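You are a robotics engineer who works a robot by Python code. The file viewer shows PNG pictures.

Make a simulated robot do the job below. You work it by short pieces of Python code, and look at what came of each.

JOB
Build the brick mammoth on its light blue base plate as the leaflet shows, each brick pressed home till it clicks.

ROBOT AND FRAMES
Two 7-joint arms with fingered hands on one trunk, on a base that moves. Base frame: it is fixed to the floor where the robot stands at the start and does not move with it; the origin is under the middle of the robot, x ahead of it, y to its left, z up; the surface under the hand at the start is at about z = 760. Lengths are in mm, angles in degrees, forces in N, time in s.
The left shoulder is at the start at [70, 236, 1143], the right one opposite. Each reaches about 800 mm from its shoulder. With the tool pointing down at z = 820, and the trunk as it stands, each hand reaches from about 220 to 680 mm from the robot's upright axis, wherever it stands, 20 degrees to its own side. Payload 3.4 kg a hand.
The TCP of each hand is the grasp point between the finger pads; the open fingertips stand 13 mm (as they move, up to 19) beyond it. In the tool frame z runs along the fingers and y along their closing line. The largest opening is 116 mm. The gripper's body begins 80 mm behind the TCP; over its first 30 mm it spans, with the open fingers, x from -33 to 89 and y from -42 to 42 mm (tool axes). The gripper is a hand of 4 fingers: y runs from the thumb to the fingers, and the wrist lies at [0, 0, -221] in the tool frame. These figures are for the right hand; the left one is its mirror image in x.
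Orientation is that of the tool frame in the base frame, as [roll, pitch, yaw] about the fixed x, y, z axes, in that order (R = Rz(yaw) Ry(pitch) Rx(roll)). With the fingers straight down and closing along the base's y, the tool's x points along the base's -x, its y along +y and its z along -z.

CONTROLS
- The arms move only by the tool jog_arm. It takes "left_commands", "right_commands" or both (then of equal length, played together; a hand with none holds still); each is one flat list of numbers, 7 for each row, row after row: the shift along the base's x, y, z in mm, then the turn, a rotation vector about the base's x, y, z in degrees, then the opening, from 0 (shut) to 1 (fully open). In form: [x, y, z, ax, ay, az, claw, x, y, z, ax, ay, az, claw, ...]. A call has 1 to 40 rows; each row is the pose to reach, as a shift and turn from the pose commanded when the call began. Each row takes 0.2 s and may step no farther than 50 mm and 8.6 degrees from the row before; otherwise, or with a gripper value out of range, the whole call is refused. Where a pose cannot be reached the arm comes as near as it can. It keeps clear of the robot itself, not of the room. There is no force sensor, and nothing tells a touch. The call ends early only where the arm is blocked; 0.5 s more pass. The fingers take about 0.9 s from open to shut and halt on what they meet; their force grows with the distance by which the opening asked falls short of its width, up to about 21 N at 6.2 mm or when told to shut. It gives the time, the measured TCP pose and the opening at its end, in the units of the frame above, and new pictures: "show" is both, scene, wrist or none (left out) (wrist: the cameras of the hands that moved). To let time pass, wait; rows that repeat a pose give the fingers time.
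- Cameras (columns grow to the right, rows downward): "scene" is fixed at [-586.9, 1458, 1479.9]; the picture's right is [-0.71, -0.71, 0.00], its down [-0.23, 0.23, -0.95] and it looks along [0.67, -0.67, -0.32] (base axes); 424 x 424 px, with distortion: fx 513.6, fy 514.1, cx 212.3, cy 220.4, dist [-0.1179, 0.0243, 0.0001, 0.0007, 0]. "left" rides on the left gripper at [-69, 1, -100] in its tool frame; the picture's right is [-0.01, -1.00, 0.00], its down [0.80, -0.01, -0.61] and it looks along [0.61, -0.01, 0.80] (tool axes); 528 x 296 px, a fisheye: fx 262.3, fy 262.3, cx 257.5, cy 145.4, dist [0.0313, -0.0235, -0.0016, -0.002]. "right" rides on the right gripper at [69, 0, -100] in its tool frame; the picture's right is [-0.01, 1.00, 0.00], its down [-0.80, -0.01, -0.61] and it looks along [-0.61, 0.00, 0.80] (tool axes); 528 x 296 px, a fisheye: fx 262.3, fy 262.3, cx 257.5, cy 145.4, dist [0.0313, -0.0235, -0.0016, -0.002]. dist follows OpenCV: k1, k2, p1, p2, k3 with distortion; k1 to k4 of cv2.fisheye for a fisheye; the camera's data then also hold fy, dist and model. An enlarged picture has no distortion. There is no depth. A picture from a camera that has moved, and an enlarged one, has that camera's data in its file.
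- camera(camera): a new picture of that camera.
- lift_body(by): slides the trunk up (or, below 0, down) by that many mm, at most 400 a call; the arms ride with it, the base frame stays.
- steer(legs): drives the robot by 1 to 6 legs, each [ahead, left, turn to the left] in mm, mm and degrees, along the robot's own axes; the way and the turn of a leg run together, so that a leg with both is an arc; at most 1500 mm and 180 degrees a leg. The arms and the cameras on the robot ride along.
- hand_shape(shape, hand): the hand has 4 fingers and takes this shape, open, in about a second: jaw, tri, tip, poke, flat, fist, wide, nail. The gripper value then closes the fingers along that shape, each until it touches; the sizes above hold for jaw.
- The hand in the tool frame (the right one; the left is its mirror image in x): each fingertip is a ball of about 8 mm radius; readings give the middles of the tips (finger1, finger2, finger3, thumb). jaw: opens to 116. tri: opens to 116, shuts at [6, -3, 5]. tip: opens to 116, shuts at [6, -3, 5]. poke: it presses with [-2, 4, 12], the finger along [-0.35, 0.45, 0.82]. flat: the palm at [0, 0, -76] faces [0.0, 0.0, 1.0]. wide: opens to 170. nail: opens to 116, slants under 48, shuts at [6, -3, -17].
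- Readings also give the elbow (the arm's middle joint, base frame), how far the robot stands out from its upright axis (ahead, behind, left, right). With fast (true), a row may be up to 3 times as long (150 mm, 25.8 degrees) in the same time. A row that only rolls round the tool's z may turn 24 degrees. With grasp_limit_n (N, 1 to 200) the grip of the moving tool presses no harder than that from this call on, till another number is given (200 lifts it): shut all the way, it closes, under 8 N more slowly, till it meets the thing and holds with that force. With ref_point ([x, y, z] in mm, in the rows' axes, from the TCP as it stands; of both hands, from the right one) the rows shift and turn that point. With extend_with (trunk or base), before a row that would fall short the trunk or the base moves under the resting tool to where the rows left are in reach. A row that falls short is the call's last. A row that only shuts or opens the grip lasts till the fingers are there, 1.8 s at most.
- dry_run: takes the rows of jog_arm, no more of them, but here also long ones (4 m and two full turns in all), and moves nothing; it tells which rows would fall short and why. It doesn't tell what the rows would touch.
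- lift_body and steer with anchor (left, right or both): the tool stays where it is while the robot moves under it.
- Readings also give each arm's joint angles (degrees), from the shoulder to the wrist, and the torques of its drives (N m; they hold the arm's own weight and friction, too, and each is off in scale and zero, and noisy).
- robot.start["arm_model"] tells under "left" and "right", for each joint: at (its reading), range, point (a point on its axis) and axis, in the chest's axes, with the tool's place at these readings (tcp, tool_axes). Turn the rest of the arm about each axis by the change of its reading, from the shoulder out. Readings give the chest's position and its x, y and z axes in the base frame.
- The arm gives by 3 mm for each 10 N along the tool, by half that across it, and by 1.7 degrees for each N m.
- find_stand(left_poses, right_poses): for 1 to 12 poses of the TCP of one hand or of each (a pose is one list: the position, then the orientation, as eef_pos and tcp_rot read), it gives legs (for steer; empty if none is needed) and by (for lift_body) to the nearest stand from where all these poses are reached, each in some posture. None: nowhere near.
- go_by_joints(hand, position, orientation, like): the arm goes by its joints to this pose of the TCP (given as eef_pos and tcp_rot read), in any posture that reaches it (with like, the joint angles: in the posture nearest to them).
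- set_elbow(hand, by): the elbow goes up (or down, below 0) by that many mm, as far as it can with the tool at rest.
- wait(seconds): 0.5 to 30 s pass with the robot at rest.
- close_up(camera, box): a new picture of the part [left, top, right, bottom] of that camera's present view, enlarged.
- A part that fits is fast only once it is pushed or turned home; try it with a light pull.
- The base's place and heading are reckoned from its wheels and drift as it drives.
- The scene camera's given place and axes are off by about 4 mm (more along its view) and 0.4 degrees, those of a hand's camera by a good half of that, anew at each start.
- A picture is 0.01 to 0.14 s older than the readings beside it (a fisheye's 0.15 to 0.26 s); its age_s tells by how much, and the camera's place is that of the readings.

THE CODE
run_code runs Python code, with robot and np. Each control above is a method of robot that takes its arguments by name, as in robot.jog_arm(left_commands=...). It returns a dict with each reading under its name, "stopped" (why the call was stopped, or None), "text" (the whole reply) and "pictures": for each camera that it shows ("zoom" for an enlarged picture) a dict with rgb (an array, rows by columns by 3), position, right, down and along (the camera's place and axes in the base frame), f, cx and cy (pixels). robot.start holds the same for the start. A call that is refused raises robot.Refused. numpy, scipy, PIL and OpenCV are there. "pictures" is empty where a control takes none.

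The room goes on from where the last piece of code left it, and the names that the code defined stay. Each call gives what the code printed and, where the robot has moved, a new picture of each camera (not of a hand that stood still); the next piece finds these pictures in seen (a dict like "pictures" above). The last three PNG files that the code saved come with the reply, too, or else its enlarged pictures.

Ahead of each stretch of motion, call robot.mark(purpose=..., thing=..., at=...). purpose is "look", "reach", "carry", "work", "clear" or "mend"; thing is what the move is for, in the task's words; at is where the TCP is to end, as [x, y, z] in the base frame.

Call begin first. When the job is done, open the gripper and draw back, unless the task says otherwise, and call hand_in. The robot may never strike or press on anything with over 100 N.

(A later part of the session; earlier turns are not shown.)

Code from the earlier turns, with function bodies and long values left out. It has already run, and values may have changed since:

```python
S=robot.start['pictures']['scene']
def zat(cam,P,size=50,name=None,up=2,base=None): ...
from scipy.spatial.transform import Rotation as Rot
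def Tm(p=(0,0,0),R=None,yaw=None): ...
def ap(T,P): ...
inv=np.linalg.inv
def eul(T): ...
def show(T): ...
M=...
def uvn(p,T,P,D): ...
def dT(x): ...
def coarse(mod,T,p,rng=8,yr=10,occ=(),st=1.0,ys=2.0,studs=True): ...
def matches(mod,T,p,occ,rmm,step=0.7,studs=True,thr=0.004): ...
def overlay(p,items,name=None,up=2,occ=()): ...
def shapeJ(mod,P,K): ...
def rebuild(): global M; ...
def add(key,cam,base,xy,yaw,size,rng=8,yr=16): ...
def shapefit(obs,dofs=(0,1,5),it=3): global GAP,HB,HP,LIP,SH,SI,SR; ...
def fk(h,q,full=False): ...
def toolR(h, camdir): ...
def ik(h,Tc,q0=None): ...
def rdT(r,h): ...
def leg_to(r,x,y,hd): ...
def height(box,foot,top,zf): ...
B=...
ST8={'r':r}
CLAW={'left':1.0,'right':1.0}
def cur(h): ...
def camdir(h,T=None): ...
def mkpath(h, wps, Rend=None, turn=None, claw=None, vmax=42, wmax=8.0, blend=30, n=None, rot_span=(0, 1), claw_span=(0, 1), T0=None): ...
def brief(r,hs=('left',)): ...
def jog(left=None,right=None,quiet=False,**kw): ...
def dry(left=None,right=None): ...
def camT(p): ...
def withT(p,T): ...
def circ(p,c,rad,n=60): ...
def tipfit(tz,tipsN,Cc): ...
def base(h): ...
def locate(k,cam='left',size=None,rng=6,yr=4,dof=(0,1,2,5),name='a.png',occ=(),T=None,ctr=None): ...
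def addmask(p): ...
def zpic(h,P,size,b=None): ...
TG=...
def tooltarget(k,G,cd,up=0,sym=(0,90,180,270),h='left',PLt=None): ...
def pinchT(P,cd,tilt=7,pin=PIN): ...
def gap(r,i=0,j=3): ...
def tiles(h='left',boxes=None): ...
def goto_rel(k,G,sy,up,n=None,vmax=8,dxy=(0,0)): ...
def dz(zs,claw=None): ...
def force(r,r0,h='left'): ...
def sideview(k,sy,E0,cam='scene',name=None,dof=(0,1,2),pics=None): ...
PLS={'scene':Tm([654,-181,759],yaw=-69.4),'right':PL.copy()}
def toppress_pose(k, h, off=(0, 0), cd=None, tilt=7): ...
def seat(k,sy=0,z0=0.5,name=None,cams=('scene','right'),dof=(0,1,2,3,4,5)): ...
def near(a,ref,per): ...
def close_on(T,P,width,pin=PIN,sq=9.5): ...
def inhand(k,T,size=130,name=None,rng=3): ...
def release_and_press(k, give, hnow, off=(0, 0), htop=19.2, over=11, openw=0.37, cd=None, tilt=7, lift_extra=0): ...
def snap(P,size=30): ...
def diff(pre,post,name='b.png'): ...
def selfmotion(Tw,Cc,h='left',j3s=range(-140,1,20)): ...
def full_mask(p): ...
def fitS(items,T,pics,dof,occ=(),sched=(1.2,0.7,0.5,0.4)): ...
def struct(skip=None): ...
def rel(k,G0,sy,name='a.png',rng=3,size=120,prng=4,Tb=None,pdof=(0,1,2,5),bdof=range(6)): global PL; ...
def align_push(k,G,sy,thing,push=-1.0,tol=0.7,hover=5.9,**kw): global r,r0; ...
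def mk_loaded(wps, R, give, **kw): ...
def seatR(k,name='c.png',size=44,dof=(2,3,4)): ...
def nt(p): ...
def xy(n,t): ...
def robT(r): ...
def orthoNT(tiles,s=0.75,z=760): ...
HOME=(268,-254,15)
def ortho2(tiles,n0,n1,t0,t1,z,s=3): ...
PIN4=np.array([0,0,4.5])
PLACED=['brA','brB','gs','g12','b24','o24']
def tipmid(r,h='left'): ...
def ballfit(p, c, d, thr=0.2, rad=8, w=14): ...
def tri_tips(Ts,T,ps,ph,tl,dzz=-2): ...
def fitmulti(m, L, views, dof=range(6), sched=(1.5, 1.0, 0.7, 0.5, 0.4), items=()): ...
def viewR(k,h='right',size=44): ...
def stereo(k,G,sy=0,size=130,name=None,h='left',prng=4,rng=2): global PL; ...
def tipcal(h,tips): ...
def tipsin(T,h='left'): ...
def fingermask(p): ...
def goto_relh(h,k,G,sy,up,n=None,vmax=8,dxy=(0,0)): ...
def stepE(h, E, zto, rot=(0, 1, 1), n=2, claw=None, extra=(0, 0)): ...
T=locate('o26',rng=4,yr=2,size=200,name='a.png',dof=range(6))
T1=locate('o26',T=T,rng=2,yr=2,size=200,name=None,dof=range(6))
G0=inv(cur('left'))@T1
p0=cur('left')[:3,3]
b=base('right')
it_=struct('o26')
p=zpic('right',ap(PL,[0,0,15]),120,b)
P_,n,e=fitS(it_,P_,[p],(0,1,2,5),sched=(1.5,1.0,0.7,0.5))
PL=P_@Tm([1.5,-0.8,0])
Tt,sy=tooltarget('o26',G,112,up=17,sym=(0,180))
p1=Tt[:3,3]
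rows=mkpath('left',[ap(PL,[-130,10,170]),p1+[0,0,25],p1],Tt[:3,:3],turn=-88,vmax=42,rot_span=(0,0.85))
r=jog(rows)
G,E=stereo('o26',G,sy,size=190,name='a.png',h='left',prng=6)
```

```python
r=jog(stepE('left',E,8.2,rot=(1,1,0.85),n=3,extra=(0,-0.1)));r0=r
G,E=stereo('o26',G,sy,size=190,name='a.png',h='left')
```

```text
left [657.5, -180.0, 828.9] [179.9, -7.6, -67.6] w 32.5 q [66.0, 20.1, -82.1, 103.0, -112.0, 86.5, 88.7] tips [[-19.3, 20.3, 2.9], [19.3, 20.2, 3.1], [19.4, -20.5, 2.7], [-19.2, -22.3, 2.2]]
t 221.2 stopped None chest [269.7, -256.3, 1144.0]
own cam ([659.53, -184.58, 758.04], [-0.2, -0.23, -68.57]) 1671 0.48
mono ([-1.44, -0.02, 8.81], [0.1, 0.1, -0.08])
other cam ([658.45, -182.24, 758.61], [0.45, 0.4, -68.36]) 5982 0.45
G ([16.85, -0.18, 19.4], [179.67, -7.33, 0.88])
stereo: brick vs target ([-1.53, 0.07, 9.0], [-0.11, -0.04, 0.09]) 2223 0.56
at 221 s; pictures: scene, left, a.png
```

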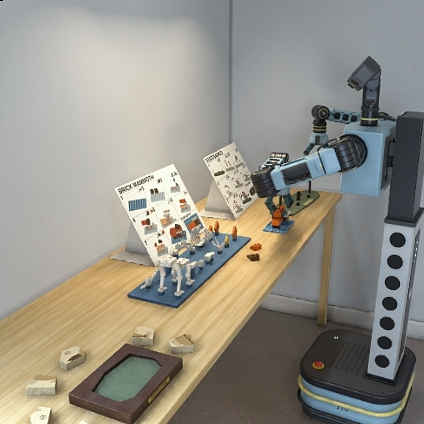

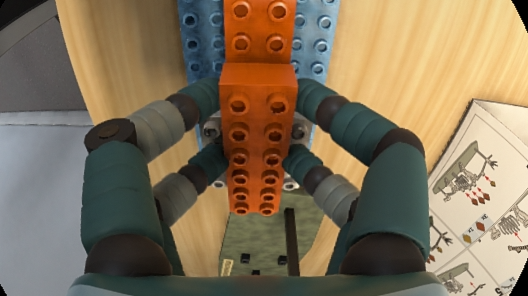

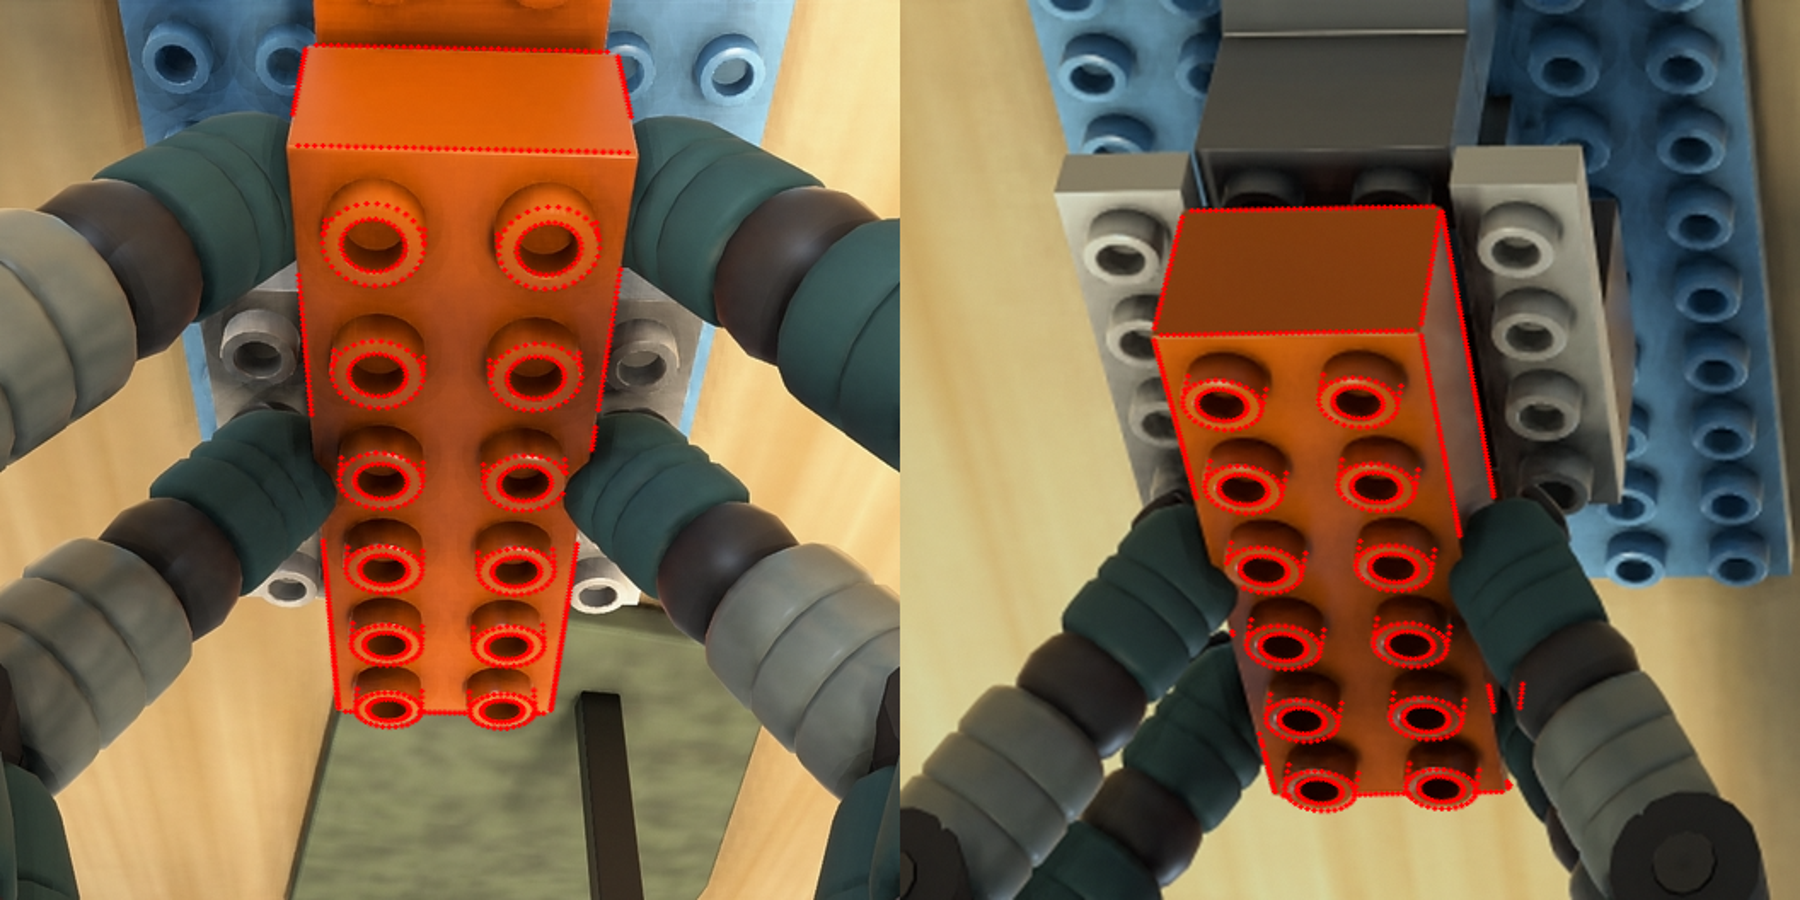

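```python
d=PL[:3,:3]@np.array([1.6,-0.1,0])
r=jog([list(d+[0,0,-2])+[0,0,0,CLAW['left']],list(d+[0,0,-5.6])+[0,0,0,CLAW['left']]]);print(force(r,r0))
G,E=stereo('o26',G,sy,size=190,name='a.png',h='left')
```

```text
left [658.2, -182.0, 825.4] [-179.9, -7.7, -67.7] w 32.5 q [65.6, 19.7, -82.5, 102.5, -112.6, 86.0, 88.6] tips [[-19.3, 20.3, 2.9], [19.3, 20.2, 3.1], [19.4, -20.5, 2.7], [-19.2, -22.3, 2.2]]
t 221.9 stopped None chest [269.7, -256.3, 1144.1]
(array([ 1.1, -0.1,  3.6]), 4.2)
own cam ([660.29, -185.82, 757.69], [-0.0, -0.35, -68.61]) 1669 0.48
mono ([-0.66, -0.13, 5.68], [0.11, 0.13, -0.11])
other cam ([658.44, -182.31, 758.75], [0.51, 0.4, -68.37]) 5854 0.45
G ([16.42, -0.26, 18.71], [179.45, -7.28, 0.74])
stereo: brick vs target ([-1.24, 0.03, 6.48], [-0.35, -0.07, 0.18]) 1991 0.63
at 222 s; pictures: scene, left, a.png
```

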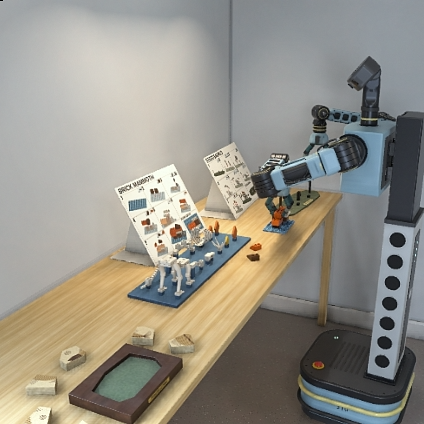

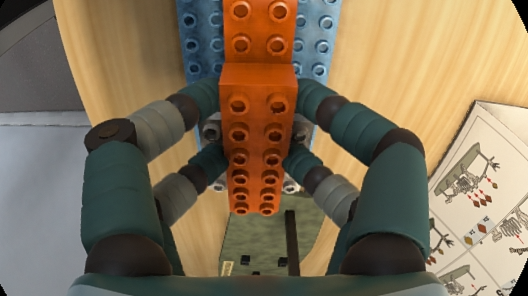

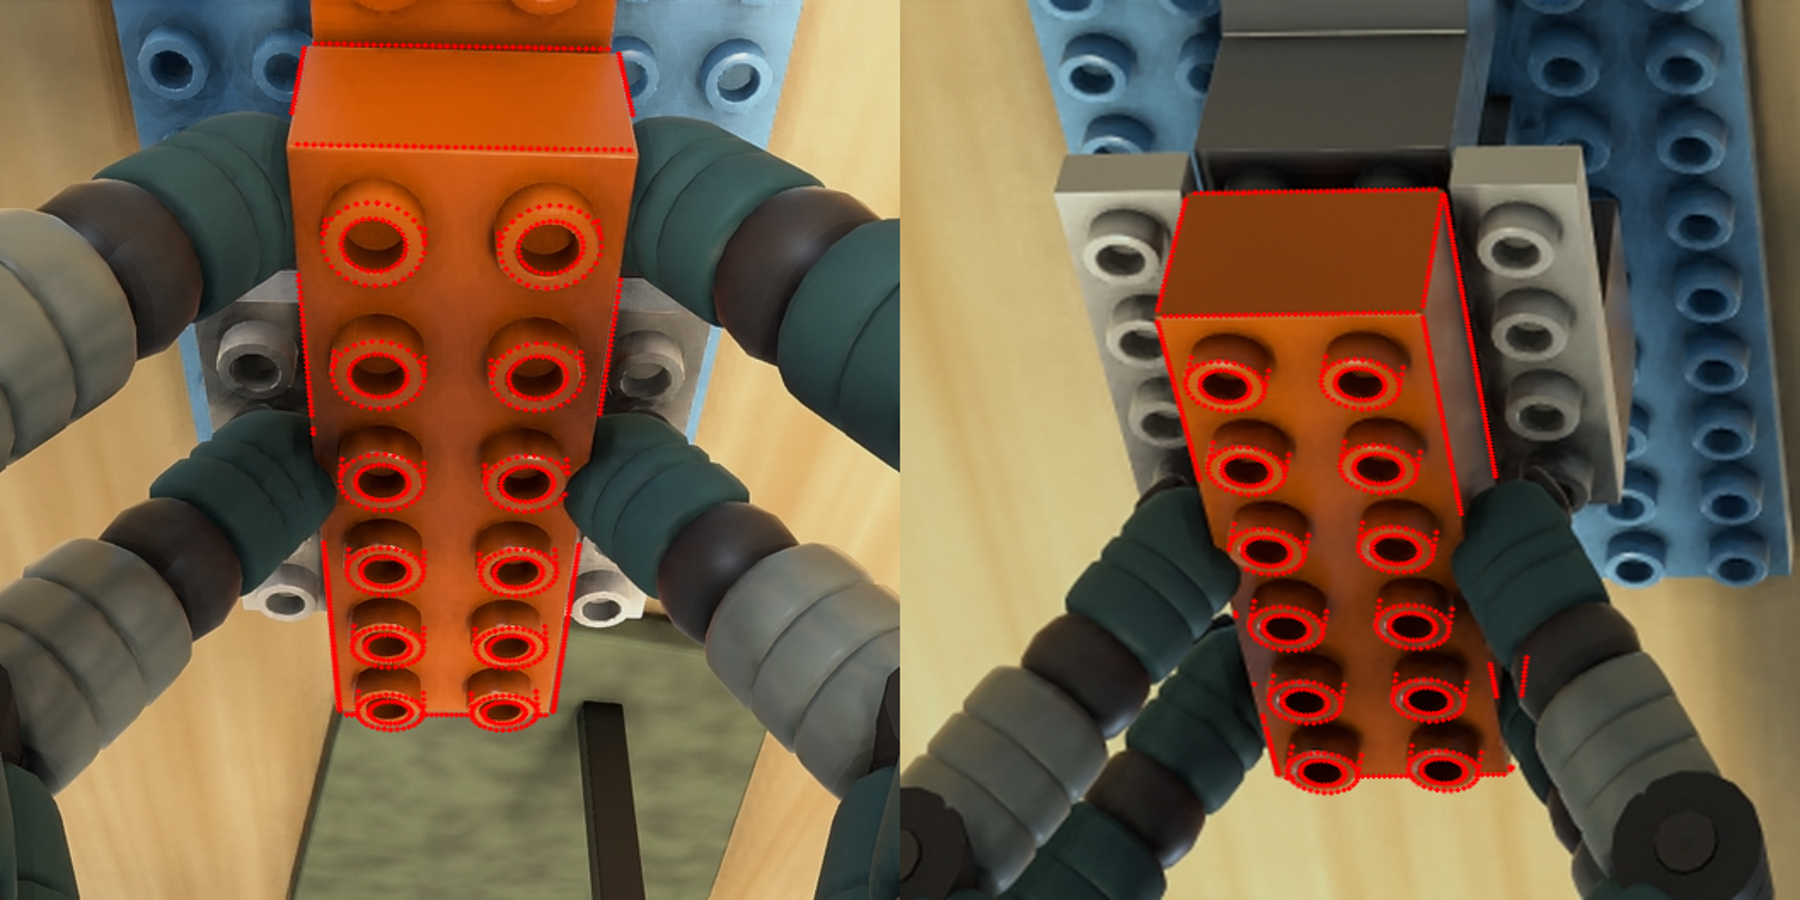

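```python
d=PL[:3,:3]@np.array([1.2,-0.75,0.7])
r=jog([list(d)+[0,0,-0.12,CLAW['left']]]);print(force(r,r0))
G,E=stereo('o26',G,sy,size=190,name='a.png',h='left')
```

```text
left [658.2, -182.1, 825.3] [-179.9, -7.7, -67.7] w 32.5 q [65.6, 19.7, -82.5, 102.5, -112.7, 86.0, 88.7] tips [[-19.3, 20.3, 2.9], [19.3, 20.2, 3.1], [19.4, -20.5, 2.7], [-19.2, -22.3, 2.2]]
t 222.1 stopped None chest [269.5, -256.3, 1144.1]
(array([0.3, 1.3, 3.8]), 3.4)
own cam ([660.02, -185.53, 758.93], [-0.15, -0.22, -68.62]) 1642 0.47
mono ([-0.23, -0.14, 4.43], [0.33, -0.12, -0.13])
other cam ([658.46, -182.31, 758.57], [0.49, 0.42, -68.37]) 5751 0.45
G ([16.96, -0.16, 19.38], [179.69, -7.21, 0.93])
stereo: brick vs target ([-0.27, -0.07, 4.57], [0.07, -0.26, 0.02]) 2228 0.56
at 222 s; pictures: scene, a.png
```

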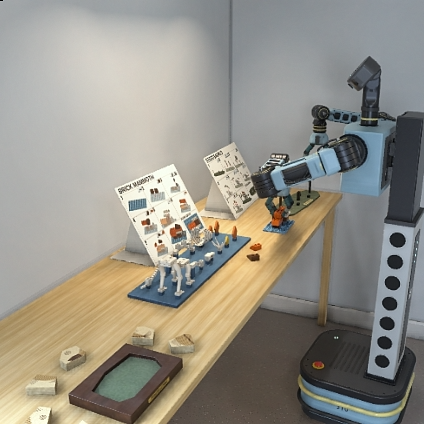

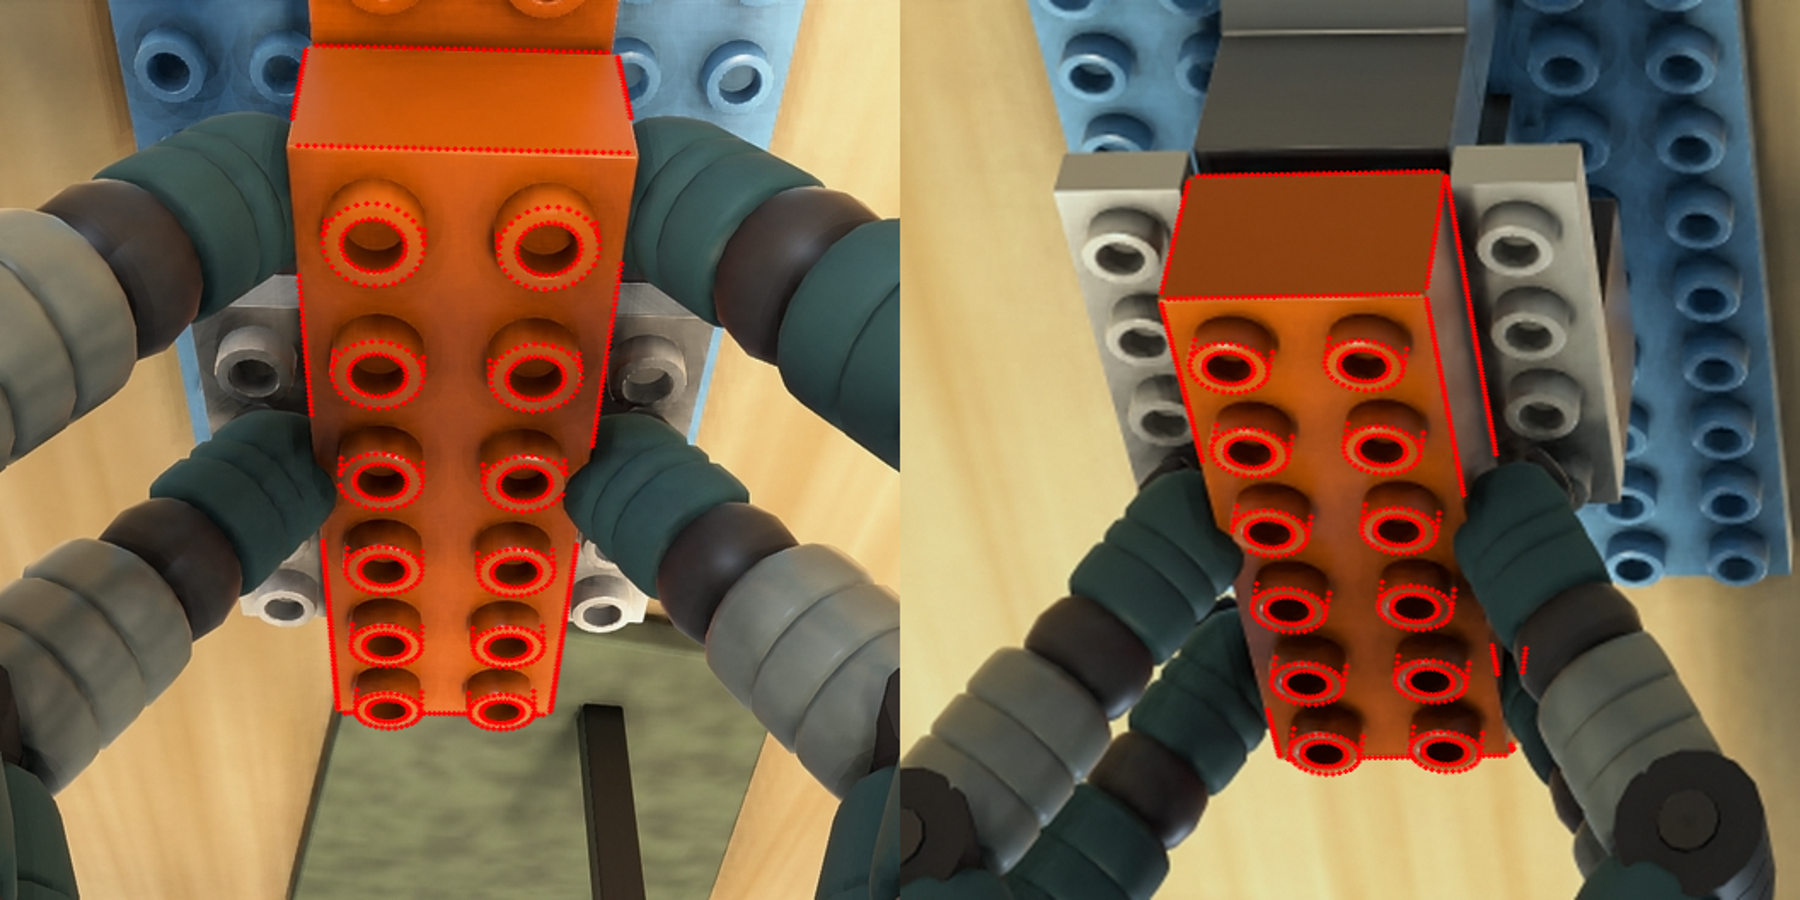

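```python
robot.mark(purpose='work',thing='orange 2x6 brick',at=list(cur('left')[:3,3]-[0,0,4]))
d=PL[:3,:3]@np.array([0.2,0.2,0]);c=CLAW['left']
r=jog([list(d+[0,0,z])+[0,0,0,c] for z in(-3,-6.5)]);print(force(r,r0))
G,E=stereo('o26',G,sy,size=190,name='a.png',h='left');tipsin(cur('left')@G)
```

```text
left [658.3, -183.0, 824.8] [-179.7, -8.0, -67.5] w 32.4 q [65.5, 19.6, -82.5, 102.2, -112.9, 85.7, 88.5] tips [[-19.3, 20.3, 2.9], [19.3, 20.2, 3.1], [19.4, -20.5, 2.7], [-19.2, -22.3, 2.2]]
t 222.8 stopped None chest [268.1, -255.7, 1144.0]
(array([ 0.3,  2.1, 16.4]), 15.5)
own cam ([660.3, -186.42, 758.68], [-0.04, -0.41, -68.33]) 1653 0.49
mono ([-0.13, -0.12, 4.29], [0.3, -0.18, -0.14])
other cam ([659.59, -182.35, 757.78], [0.48, 0.48, -68.44]) 5744 0.47
G ([16.77, -0.15, 19.22], [179.52, -7.34, 0.92])
stereo: brick vs target ([-0.28, -0.09, 4.51], [-0.01, -0.24, -0.04]) 2196 0.53
tips in brick frame [[-37.5, -21.1, 11.4], [0.8, -20.4, 16.2], [0.2, 20.2, 16.8], [-38.2, 21.5, 12.4]]
at 223 s; pictures: scene, a.png
```

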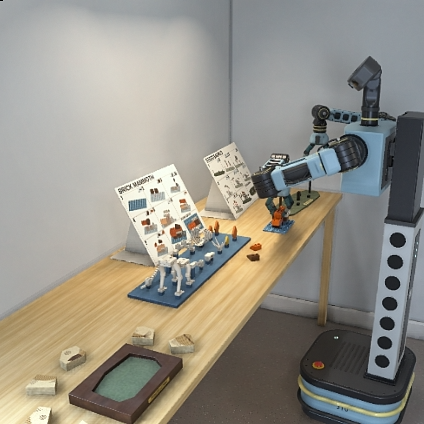

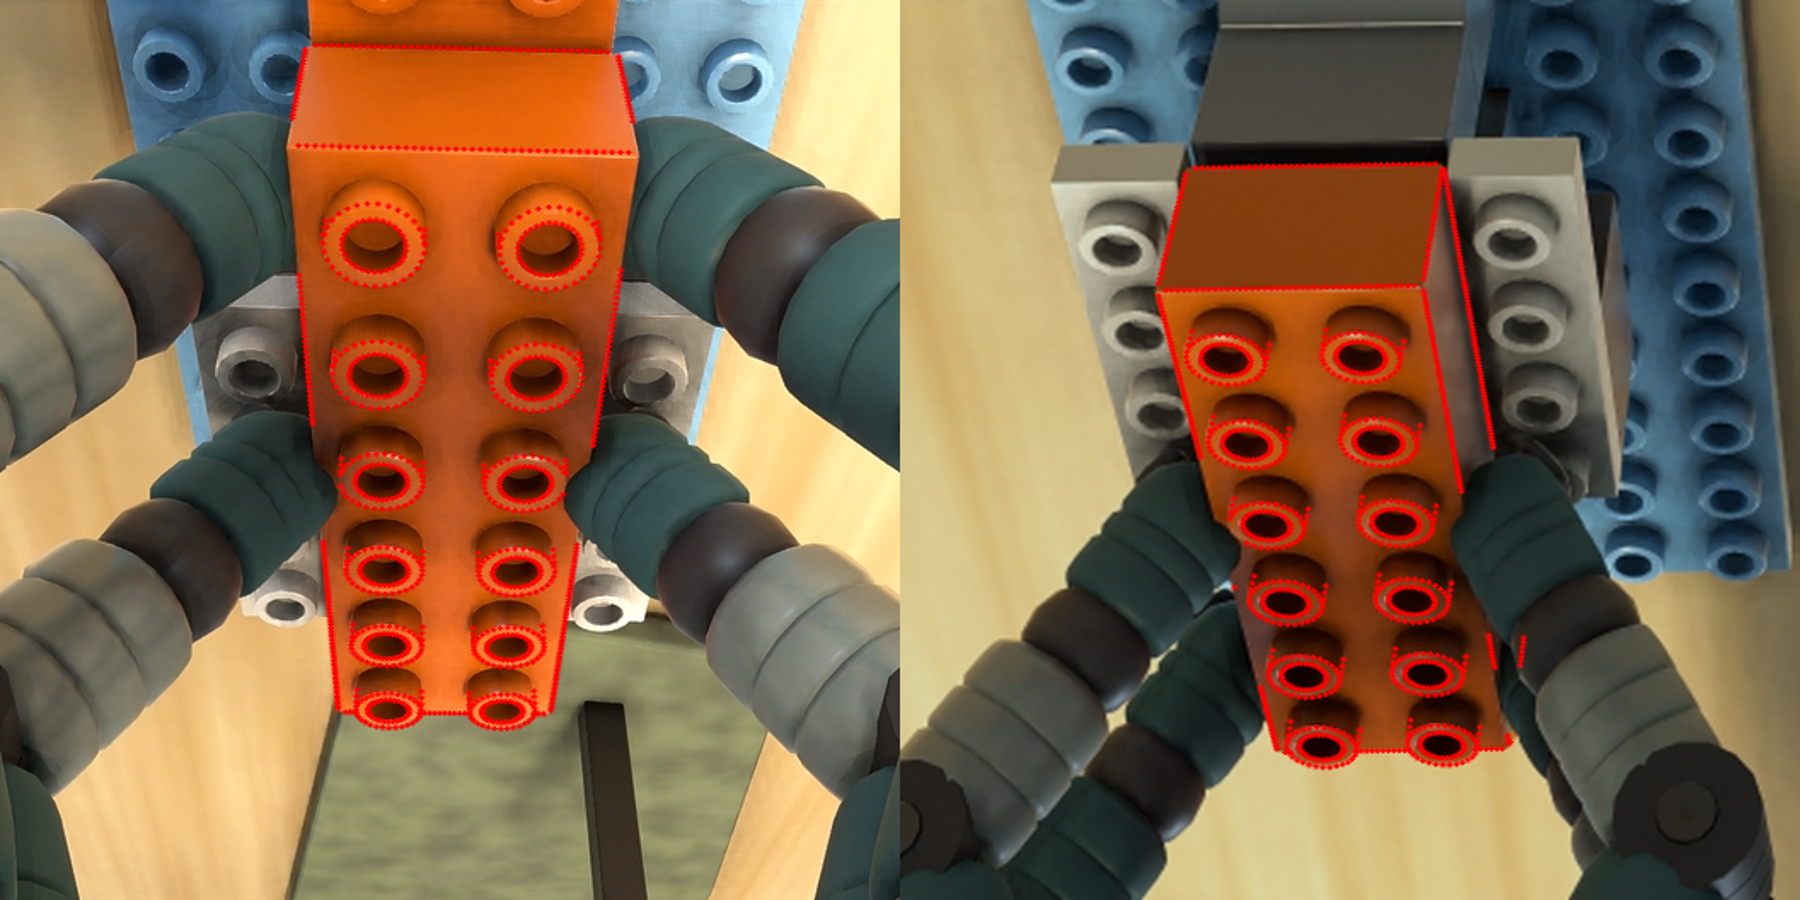

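```python
def press_rows(k,give,hnow,off,over,openw=0.42,cd=None,htop=19.2,tilt=0,pin=np.array([0,0,5.]),rise0=1.0):
    T0=cur('left');cd=eul(PL)[2]+180 if cd is None else cd
    Pa=ap(PL,TG[k][:3,3]+[off[0],off[1],htop+hnow+17]);Pb=ap(PL,TG[k][:3,3]+[off[0],off[1],htop+14.0-over])
    Ta=pinchT(Pa,cd,tilt,pin);Tb=pinchT(Pb,cd,tilt,pin)
    da=Ta[:3,3]-T0[:3,3]+[0,0,give];db=Tb[:3,3]-T0[:3,3]+[0,0,give]
    rv=np.degrees(Rot.from_matrix(Ta[:3,:3]@T0[:3,:3].T).as_rotvec());z3=[0,0,0];c0=CLAW['left'];u=np.array([0,0,give])
    rows=[list(u*0.85)+z3+[(c0+openw)/2],list(u+[0,0,rise0])+z3+[openw],list(u+[0,0,(da[2]-give)*0.5])+list(rv*0.2)+[openw],list(u+(da-u)*[0.6,0.6,1])+list(rv*0.7)+[openw],list(da)+list(rv)+[0]]
    if over is not None:rows+=[list(da+(db-da)*f)+list(rv)+[0] for f in (0.25,0.45,0.65,0.85,1)]
    return rows,db-da
rows,dd=press_rows('o26',7.3,3.5,(-5,0),21);print(np.round(rows,2))
r=jog(rows[:5]+[rows[4]]);r0=r
G,E=stereo('o26',inv(cur('left'))@PL@Tm([0,0,3.8])@TG['o26']@Tm(yaw=sy),sy,size=190,name='a.png',h='left');tipsin(cur('left')@G)
```

```text
[[  0.     0.     6.2    0.     0.     0.     0.31]
 [  0.     0.     8.3    0.     0.     0.     0.42]
 [  0.     0.    19.03   1.46   0.66  -0.17   0.42]
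 [  3.53  -7.84  30.76   5.11   2.3   -0.6    0.42]
 [  5.89 -13.06  30.76   7.3    3.29  -0.85   0.  ]
 [  5.9  -13.11  23.88   7.3    3.29  -0.85   0.  ]
 [  5.91 -13.15  18.38   7.3    3.29  -0.85   0.  ]
 [  5.92 -13.18  12.88   7.3    3.29  -0.85   0.  ]
 [  5.93 -13.22   7.38   7.3    3.29  -0.85   0.  ]
 [  5.94 -13.25   3.26   7.3    3.29  -0.85   0.  ]]
left [664.2, -194.6, 848.8] [179.5, 0.2, -68.5] w 20.4 q [70.5, 10.6, -82.7, 94.3, -108.6, 94.9, 89.0] tips [[-18.9, 18.4, 5.2], [19.2, 17.7, 5.3], [19.2, -18.6, 4.7], [-18.3, -17.9, 5.3]]
t 224.5 stopped None chest [269.4, -257.5, 1144.4]
own cam ([659.35, -186.2, 759.37], [-0.18, -0.13, -68.43]) 1570 0.5
mono ([-0.05, -0.07, 4.01], [-0.01, -0.53, -0.02])
other cam ([660.16, -182.7, 757.36], [0.37, 0.4, -68.4]) 6285 0.45
G ([6.19, 0.95, 40.12], [-179.82, 0.87, -0.12])
stereo: brick vs target ([-0.24, -0.03, 4.46], [-0.14, -0.53, 0.05]) 1781 0.42
tips in brick frame [[-24.6, -17.3, 35.3], [13.5, -16.7, 34.7], [13.6, 19.6, 35.2], [-23.9, 19.0, 35.1]]
at 225 s; pictures: scene, left, a.png
```

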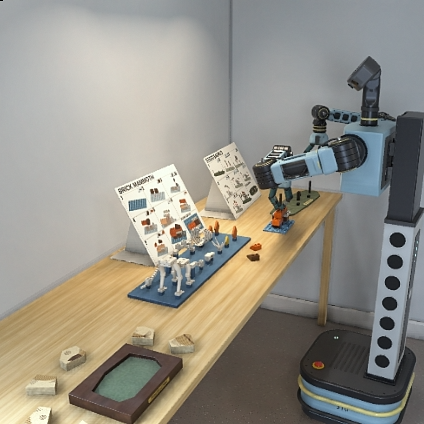

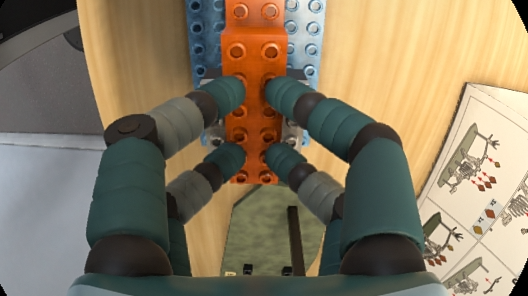

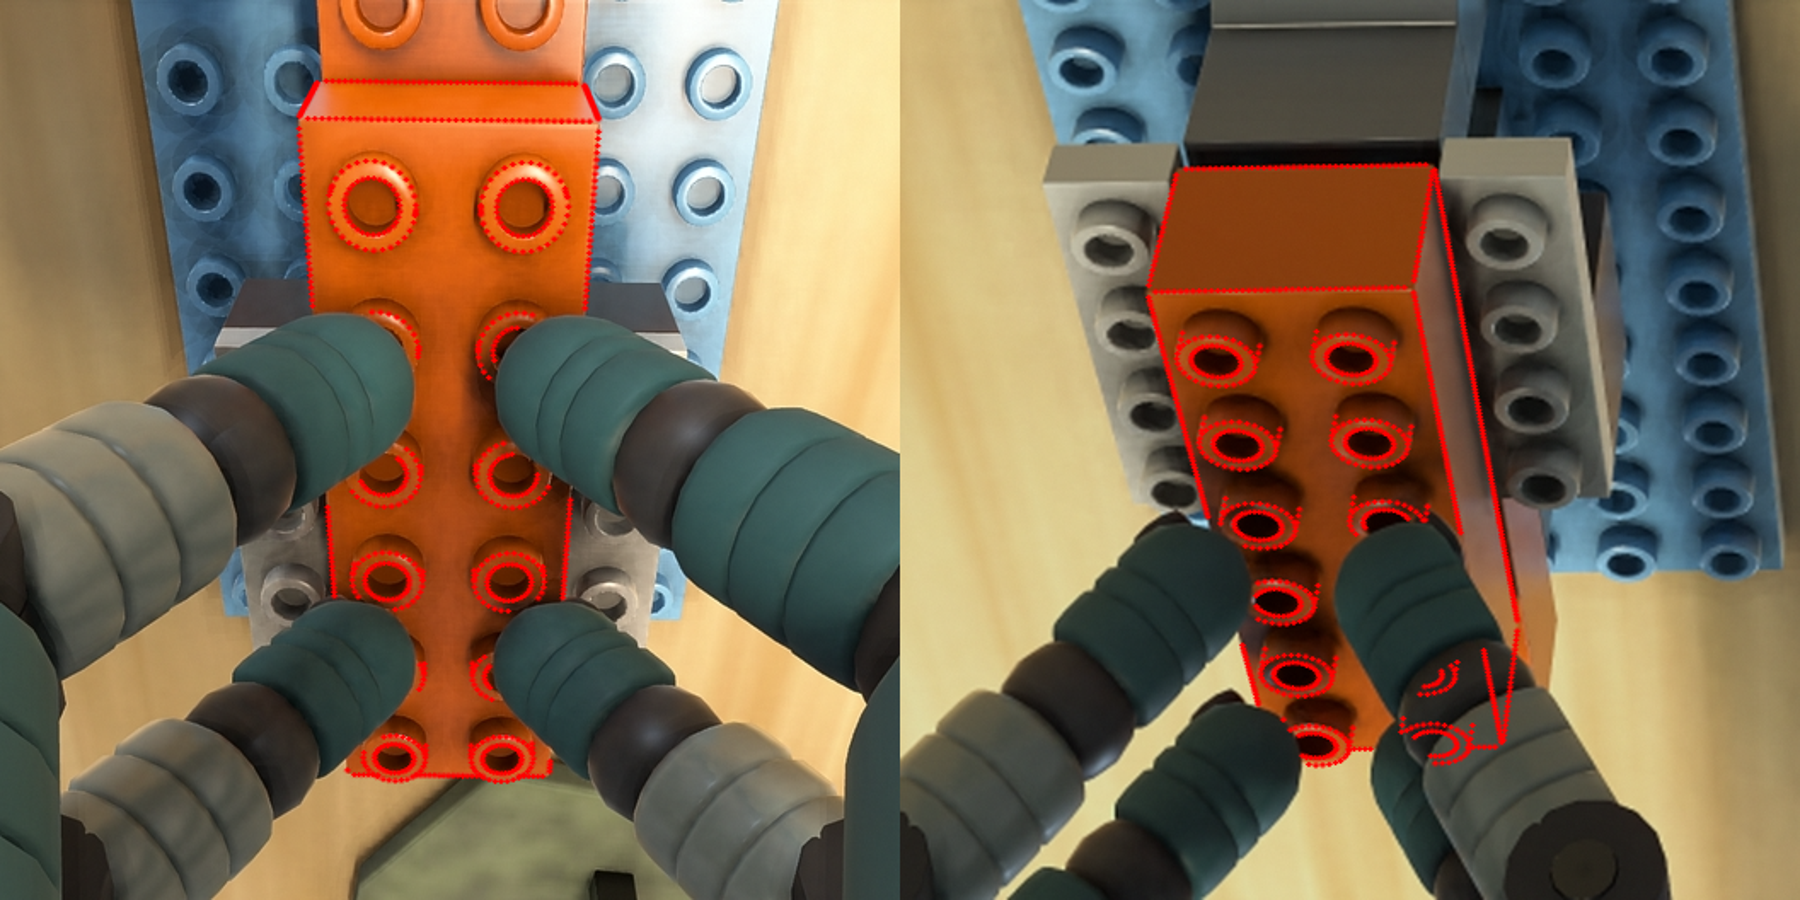

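```python
d=PL[:3,:3]@np.array([0.3,-1.1,0])
r=jog([list(d+[0,0,z])+[0,0,0,0] for z in(-1,-7,-13,-19,-24)]);print(force(r,r0))
def heldfree(k,z,sy):return inv(cur('left'))@PL@Tm([0,0,z])@TG[k]@Tm(yaw=sy)
G,E=stereo('o26',heldfree('o26',2.2,sy),sy,size=190,name='a.png',h='left',rng=3);tipsin(cur('left')@G)
```

```text
left [664.2, -196.3, 840.6] [179.8, 0.3, -68.3] w 0.0 q [69.7, 10.0, -83.6, 93.1, -109.6, 93.9, 88.7] tips [[-18.8, 5.4, 4.1], [18.8, 4.2, 4.0], [19.5, -5.3, 3.9], [-18.7, -3.8, 3.7]]
t 226.6 stopped None chest [265.3, -257.5, 1144.1]
(array([ 2.7, -1.4, 34.8]), 36.7)
own cam ([660.63, -185.94, 759.2], [-0.12, -0.07, -68.35]) 1527 0.49
mono ([-0.15, 0.01, 0.39], [-0.02, 0.03, 0.02])
other cam ([659.46, -183.72, 757.36], [0.42, 0.41, -68.31]) 6299 0.45
G ([4.91, -0.78, 35.83], [179.75, 0.31, -0.14])
stereo: brick vs target ([-0.28, 0.05, 0.72], [-0.33, 0.07, 0.2]) 1337 0.46
tips in brick frame [[-23.6, -6.3, 31.8], [14.0, -5.2, 31.7], [14.8, 4.3, 31.9], [-23.4, 2.9, 32.3]]
at 227 s; pictures: scene, left, a.png
```

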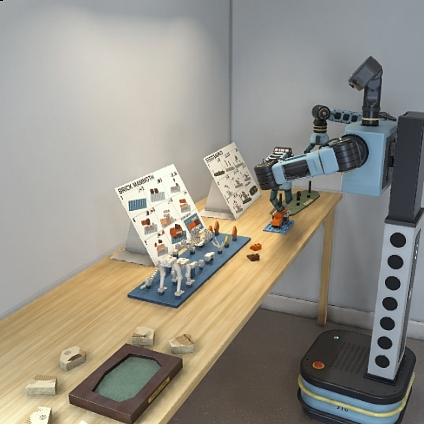

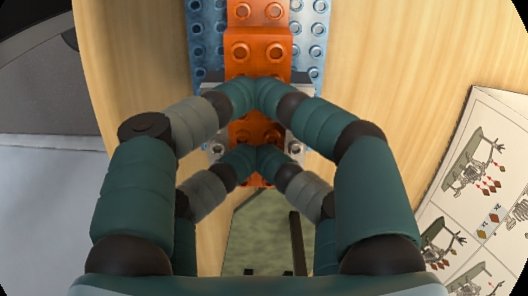

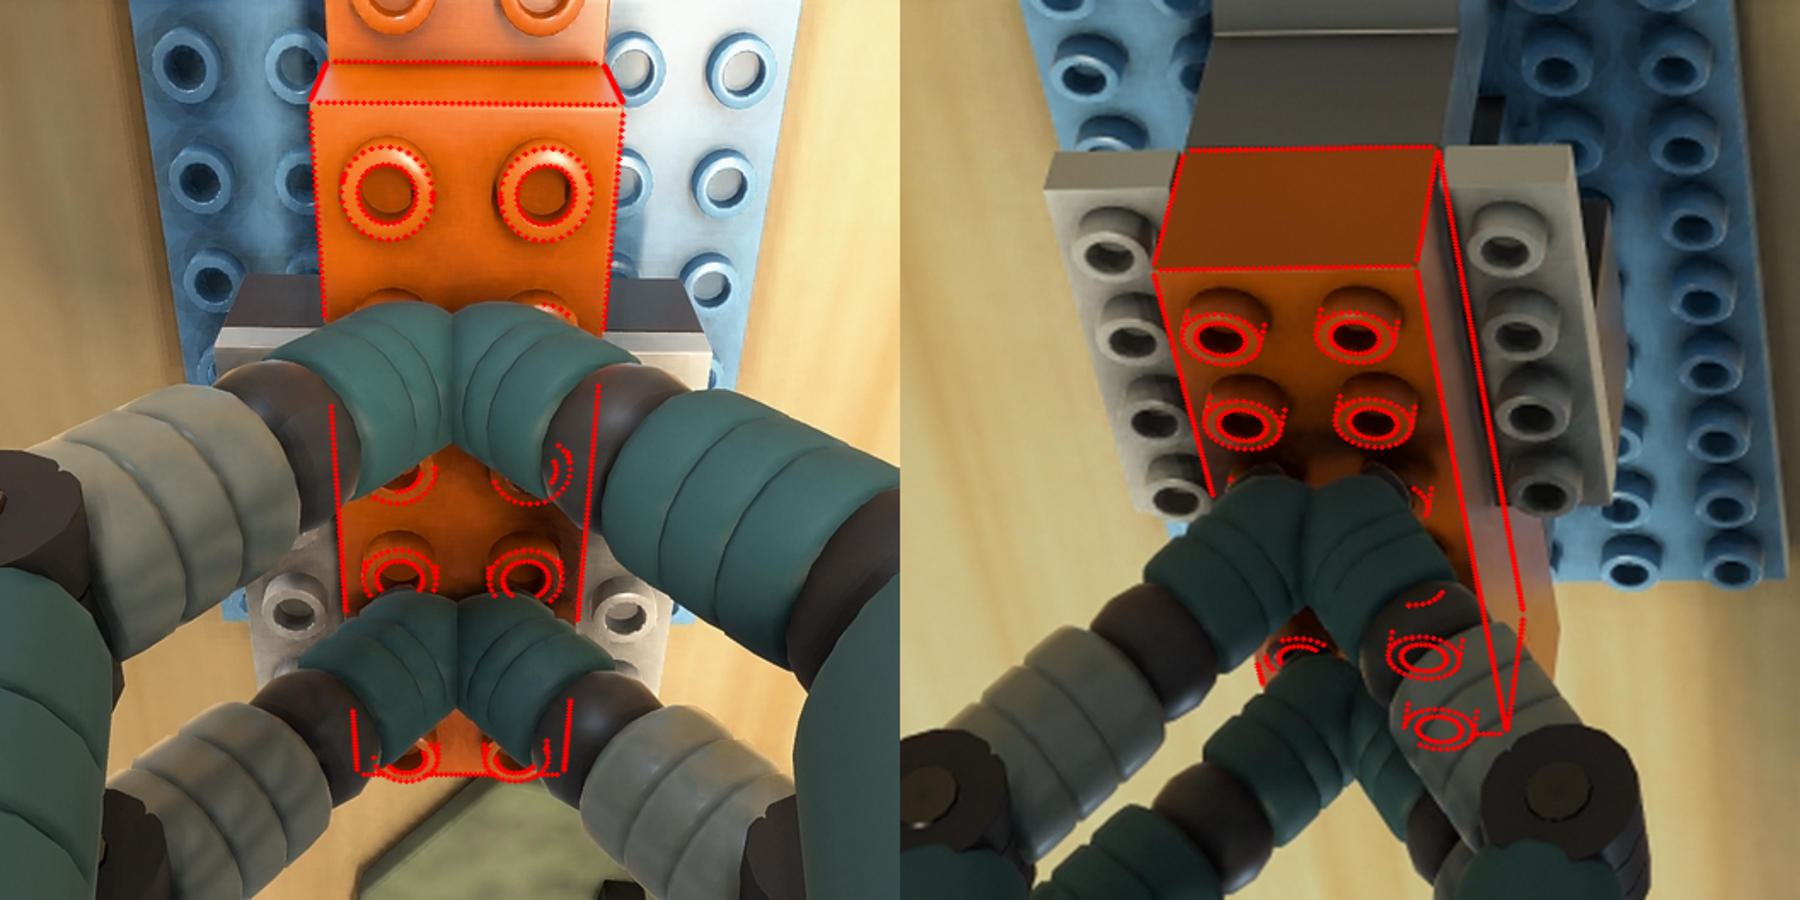

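```python
print(M['s23'].planes,M['s23'].slope,M['s22'].planes)
Tb=B['bs'][1];print(show(Tb),show(B['os'][1]))
Tg=pinchT(ap(Tb,[-6,0,11.5+38]),eul(Tb)[2]+180,7)
robot.mark(purpose='reach',thing='brown slope',at=list(Tg[:3,3]-[0,0,38]))
give=17;T0=cur('left');p0=T0[:3,3]
rows=mk_loaded([p0+[0,0,22],[*(p0[:2]*0.3+Tg[:2,3]*0.7),858],Tg[:3,3]],Tg[:3,:3],give,claw=0.47,claw_span=(0.25,0.8),rot_span=(0.2,1),vmax=40);dry(rows)
r=jog(rows);PLACED.append('o26')
T=locate('bs',rng=10,yr=6,size=150,name='a.png');T=locate('bs',T=T,rng=0,size=150,name='a.png',dof=range(6));tipsin(T)
seatR('o26',name='c.png',size=56)
```

```text
[(array([ 0.,  0., -1.]), np.float64(0.0)), (array([ 1.,  0., -0.]), np.float64(23.664385759300114)), (array([0.3558282 , 0.        , 0.93455139]), np.float64(14.809178618755242)), (array([0., 0., 1.]), np.float64(18.892277604119446)), (array([-1.,  0., -0.]), np.float64(23.664385759300114)), (array([0., 1., 0.]), np.float64(15.664385759300114)), (array([ 0., -1.,  0.]), np.float64(15.664385759300114))] True [(array([ 0.,  0., -1.]), np.float64(0.0)), (array([ 1.,  0., -0.]), np.float64(15.664385759300114)), (array([0.60992087, 0.        , 0.79246232]), np.float64(14.971418133729916)), (array([0., 0., 1.]), np.float64(18.892277604119446)), (array([-1.,  0., -0.]), np.float64(15.664385759300114)), (array([0., 1., 0.]), np.float64(15.664385759300114)), (array([ 0., -1.,  0.]), np.float64(15.664385759300114))]
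([512.07, 152.52, 759.0], [0.0, 0.0, -28.22]) ([567.98, 75.32, 760.1], [0.0, 0.0, -6.01])
every row is in reach
left fingertips at the last pose, as now bent (base frame): [[503.0, 151.0, 811.0], [537.0, 134.0, 815.0], [541.0, 142.0, 815.0], [507.0, 159.0, 811.0]]
left [522.7, 145.8, 816.8] [179.9, -6.7, -28.2] w 53.8 q [52.6, 91.5, -75.3, 129.7, -103.9, 65.4, 87.9] tips [[-19.5, 34.6, 5.0], [18.7, 35.7, 4.3], [18.9, -34.2, 5.1], [-17.9, -34.6, 5.3]]
t 230.3 stopped None chest [268.9, -255.4, 1144.3]
fit ([518.08, 153.37, 760.01], [0.0, 0.0, -28.36]) n 435 med px 0.31
fit ([518.11, 153.32, 759.93], [-0.05, -0.08, -28.35]) n 445 med px 0.3
tips in brick frame [[-11.0, -39.1, 49.7], [26.8, -40.1, 54.8], [27.0, 29.8, 53.9], [-9.6, 30.1, 49.5]]
o26 right cam ([-0.0, 0.0, 0.86], [-0.45, -0.23, 0.0])
at 230 s; pictures: scene, left, a.png, c.png
```

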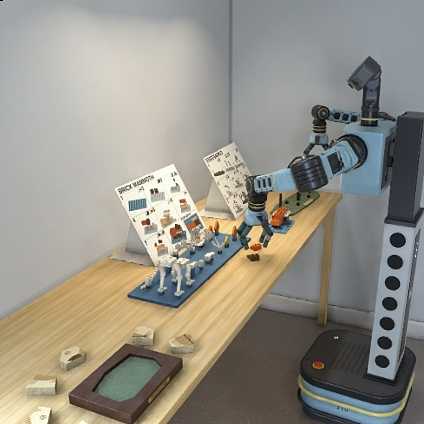

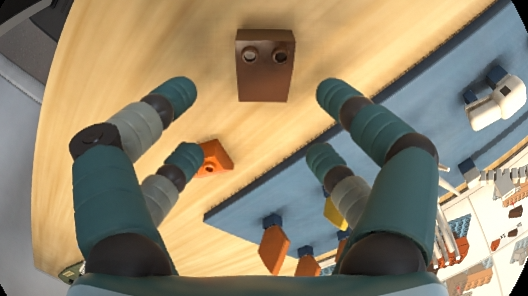

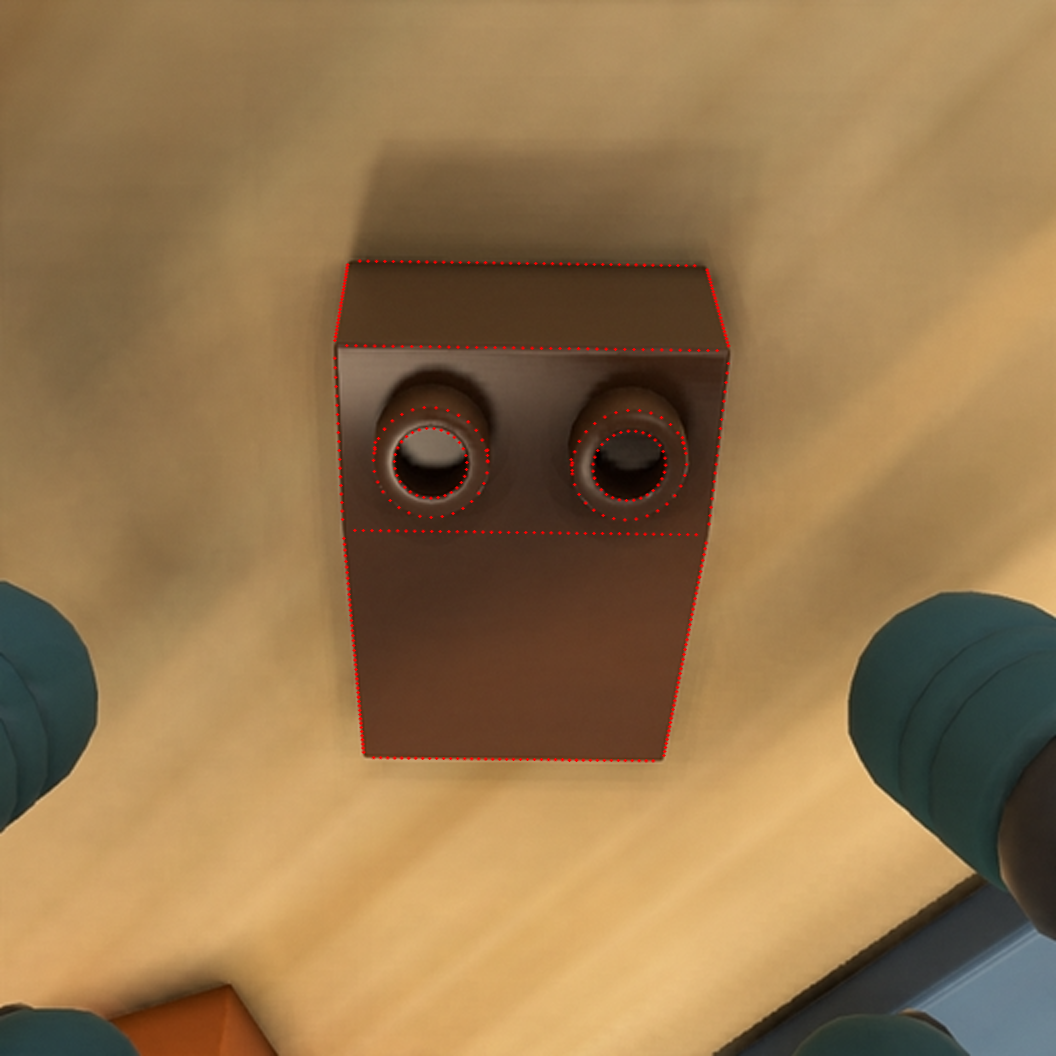

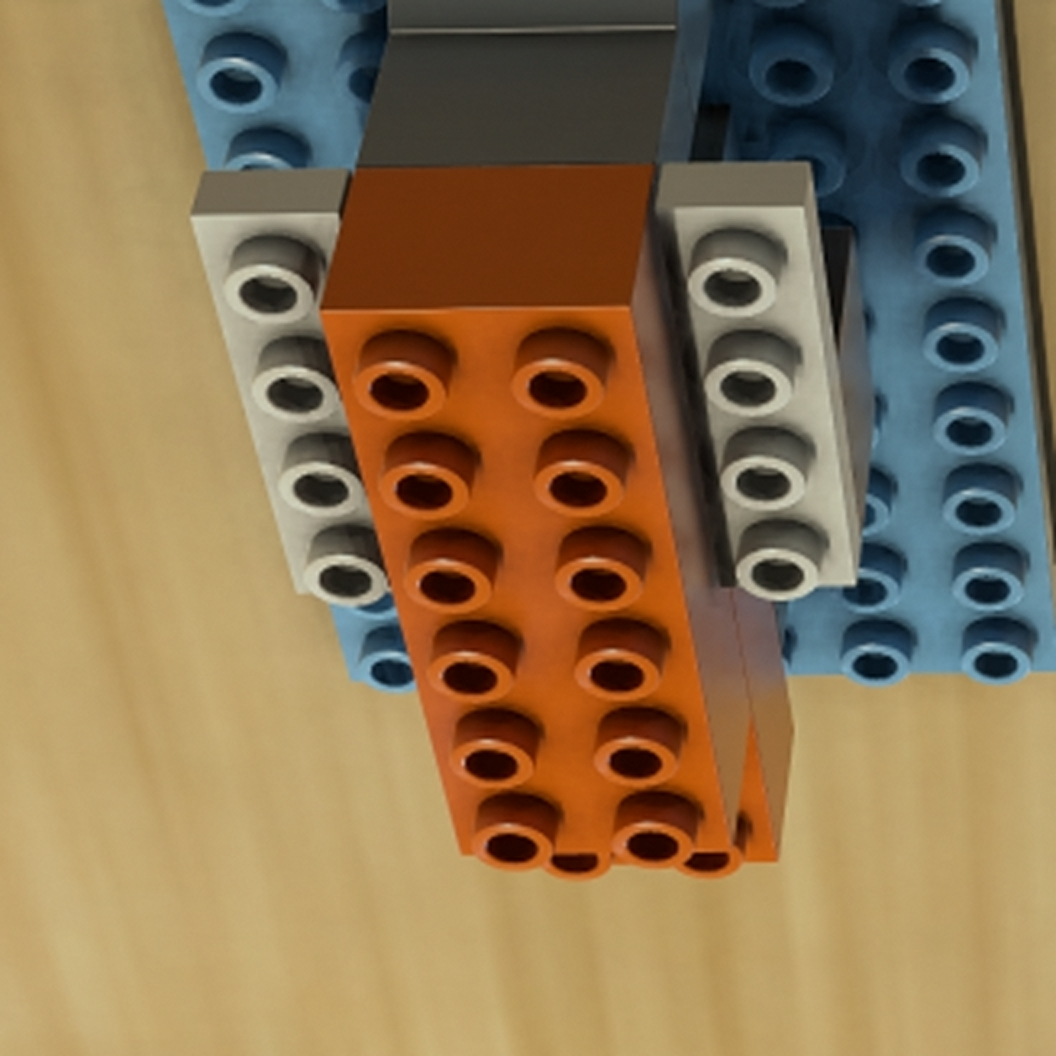

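```python
B['bs'][1]=T;print(PIN4)
Tg=pinchT(ap(T,[-1,0,13]),eul(T)[2]+180,0,pin=np.array([0,0,5.]))
robot.mark(purpose='reach',thing='brown slope',at=list(Tg[:3,3]))
r=jog(mkpath('left',[Tg[:3,3]+[0,0,14],Tg[:3,3]],Tg[:3,:3],claw=0.42,n=5,rot_span=(0,0.7)))
T=locate('bs',T=T,rng=3,yr=2,size=170,name='a.png',dof=range(6));tipsin(T)
ps=zat('scene',T[:3,3]+[0,0,15],40,'b.png',base=S)
```

```text
[0.  0.  4.5]
left [516.8, 153.8, 778.6] [-179.9, 0.0, -28.2] w 48.7 q [49.8, 84.5, -77.2, 123.9, -109.2, 69.7, 89.8] tips [[-19.0, 31.9, 4.7], [19.9, 32.3, 5.3], [19.0, -31.4, 4.7], [-19.4, -32.9, 4.4]]
t 231.7 stopped None chest [269.0, -255.4, 1144.3]
fit ([517.44, 154.92, 759.72], [-0.15, -0.22, -28.32]) n 444 med px 0.28
tips in brick frame [[-18.9, -33.3, 14.1], [20.0, -33.6, 13.4], [19.0, 30.1, 14.2], [-19.4, 31.5, 14.7]]
at 232 s; pictures: scene, left, a.png, b.png
```

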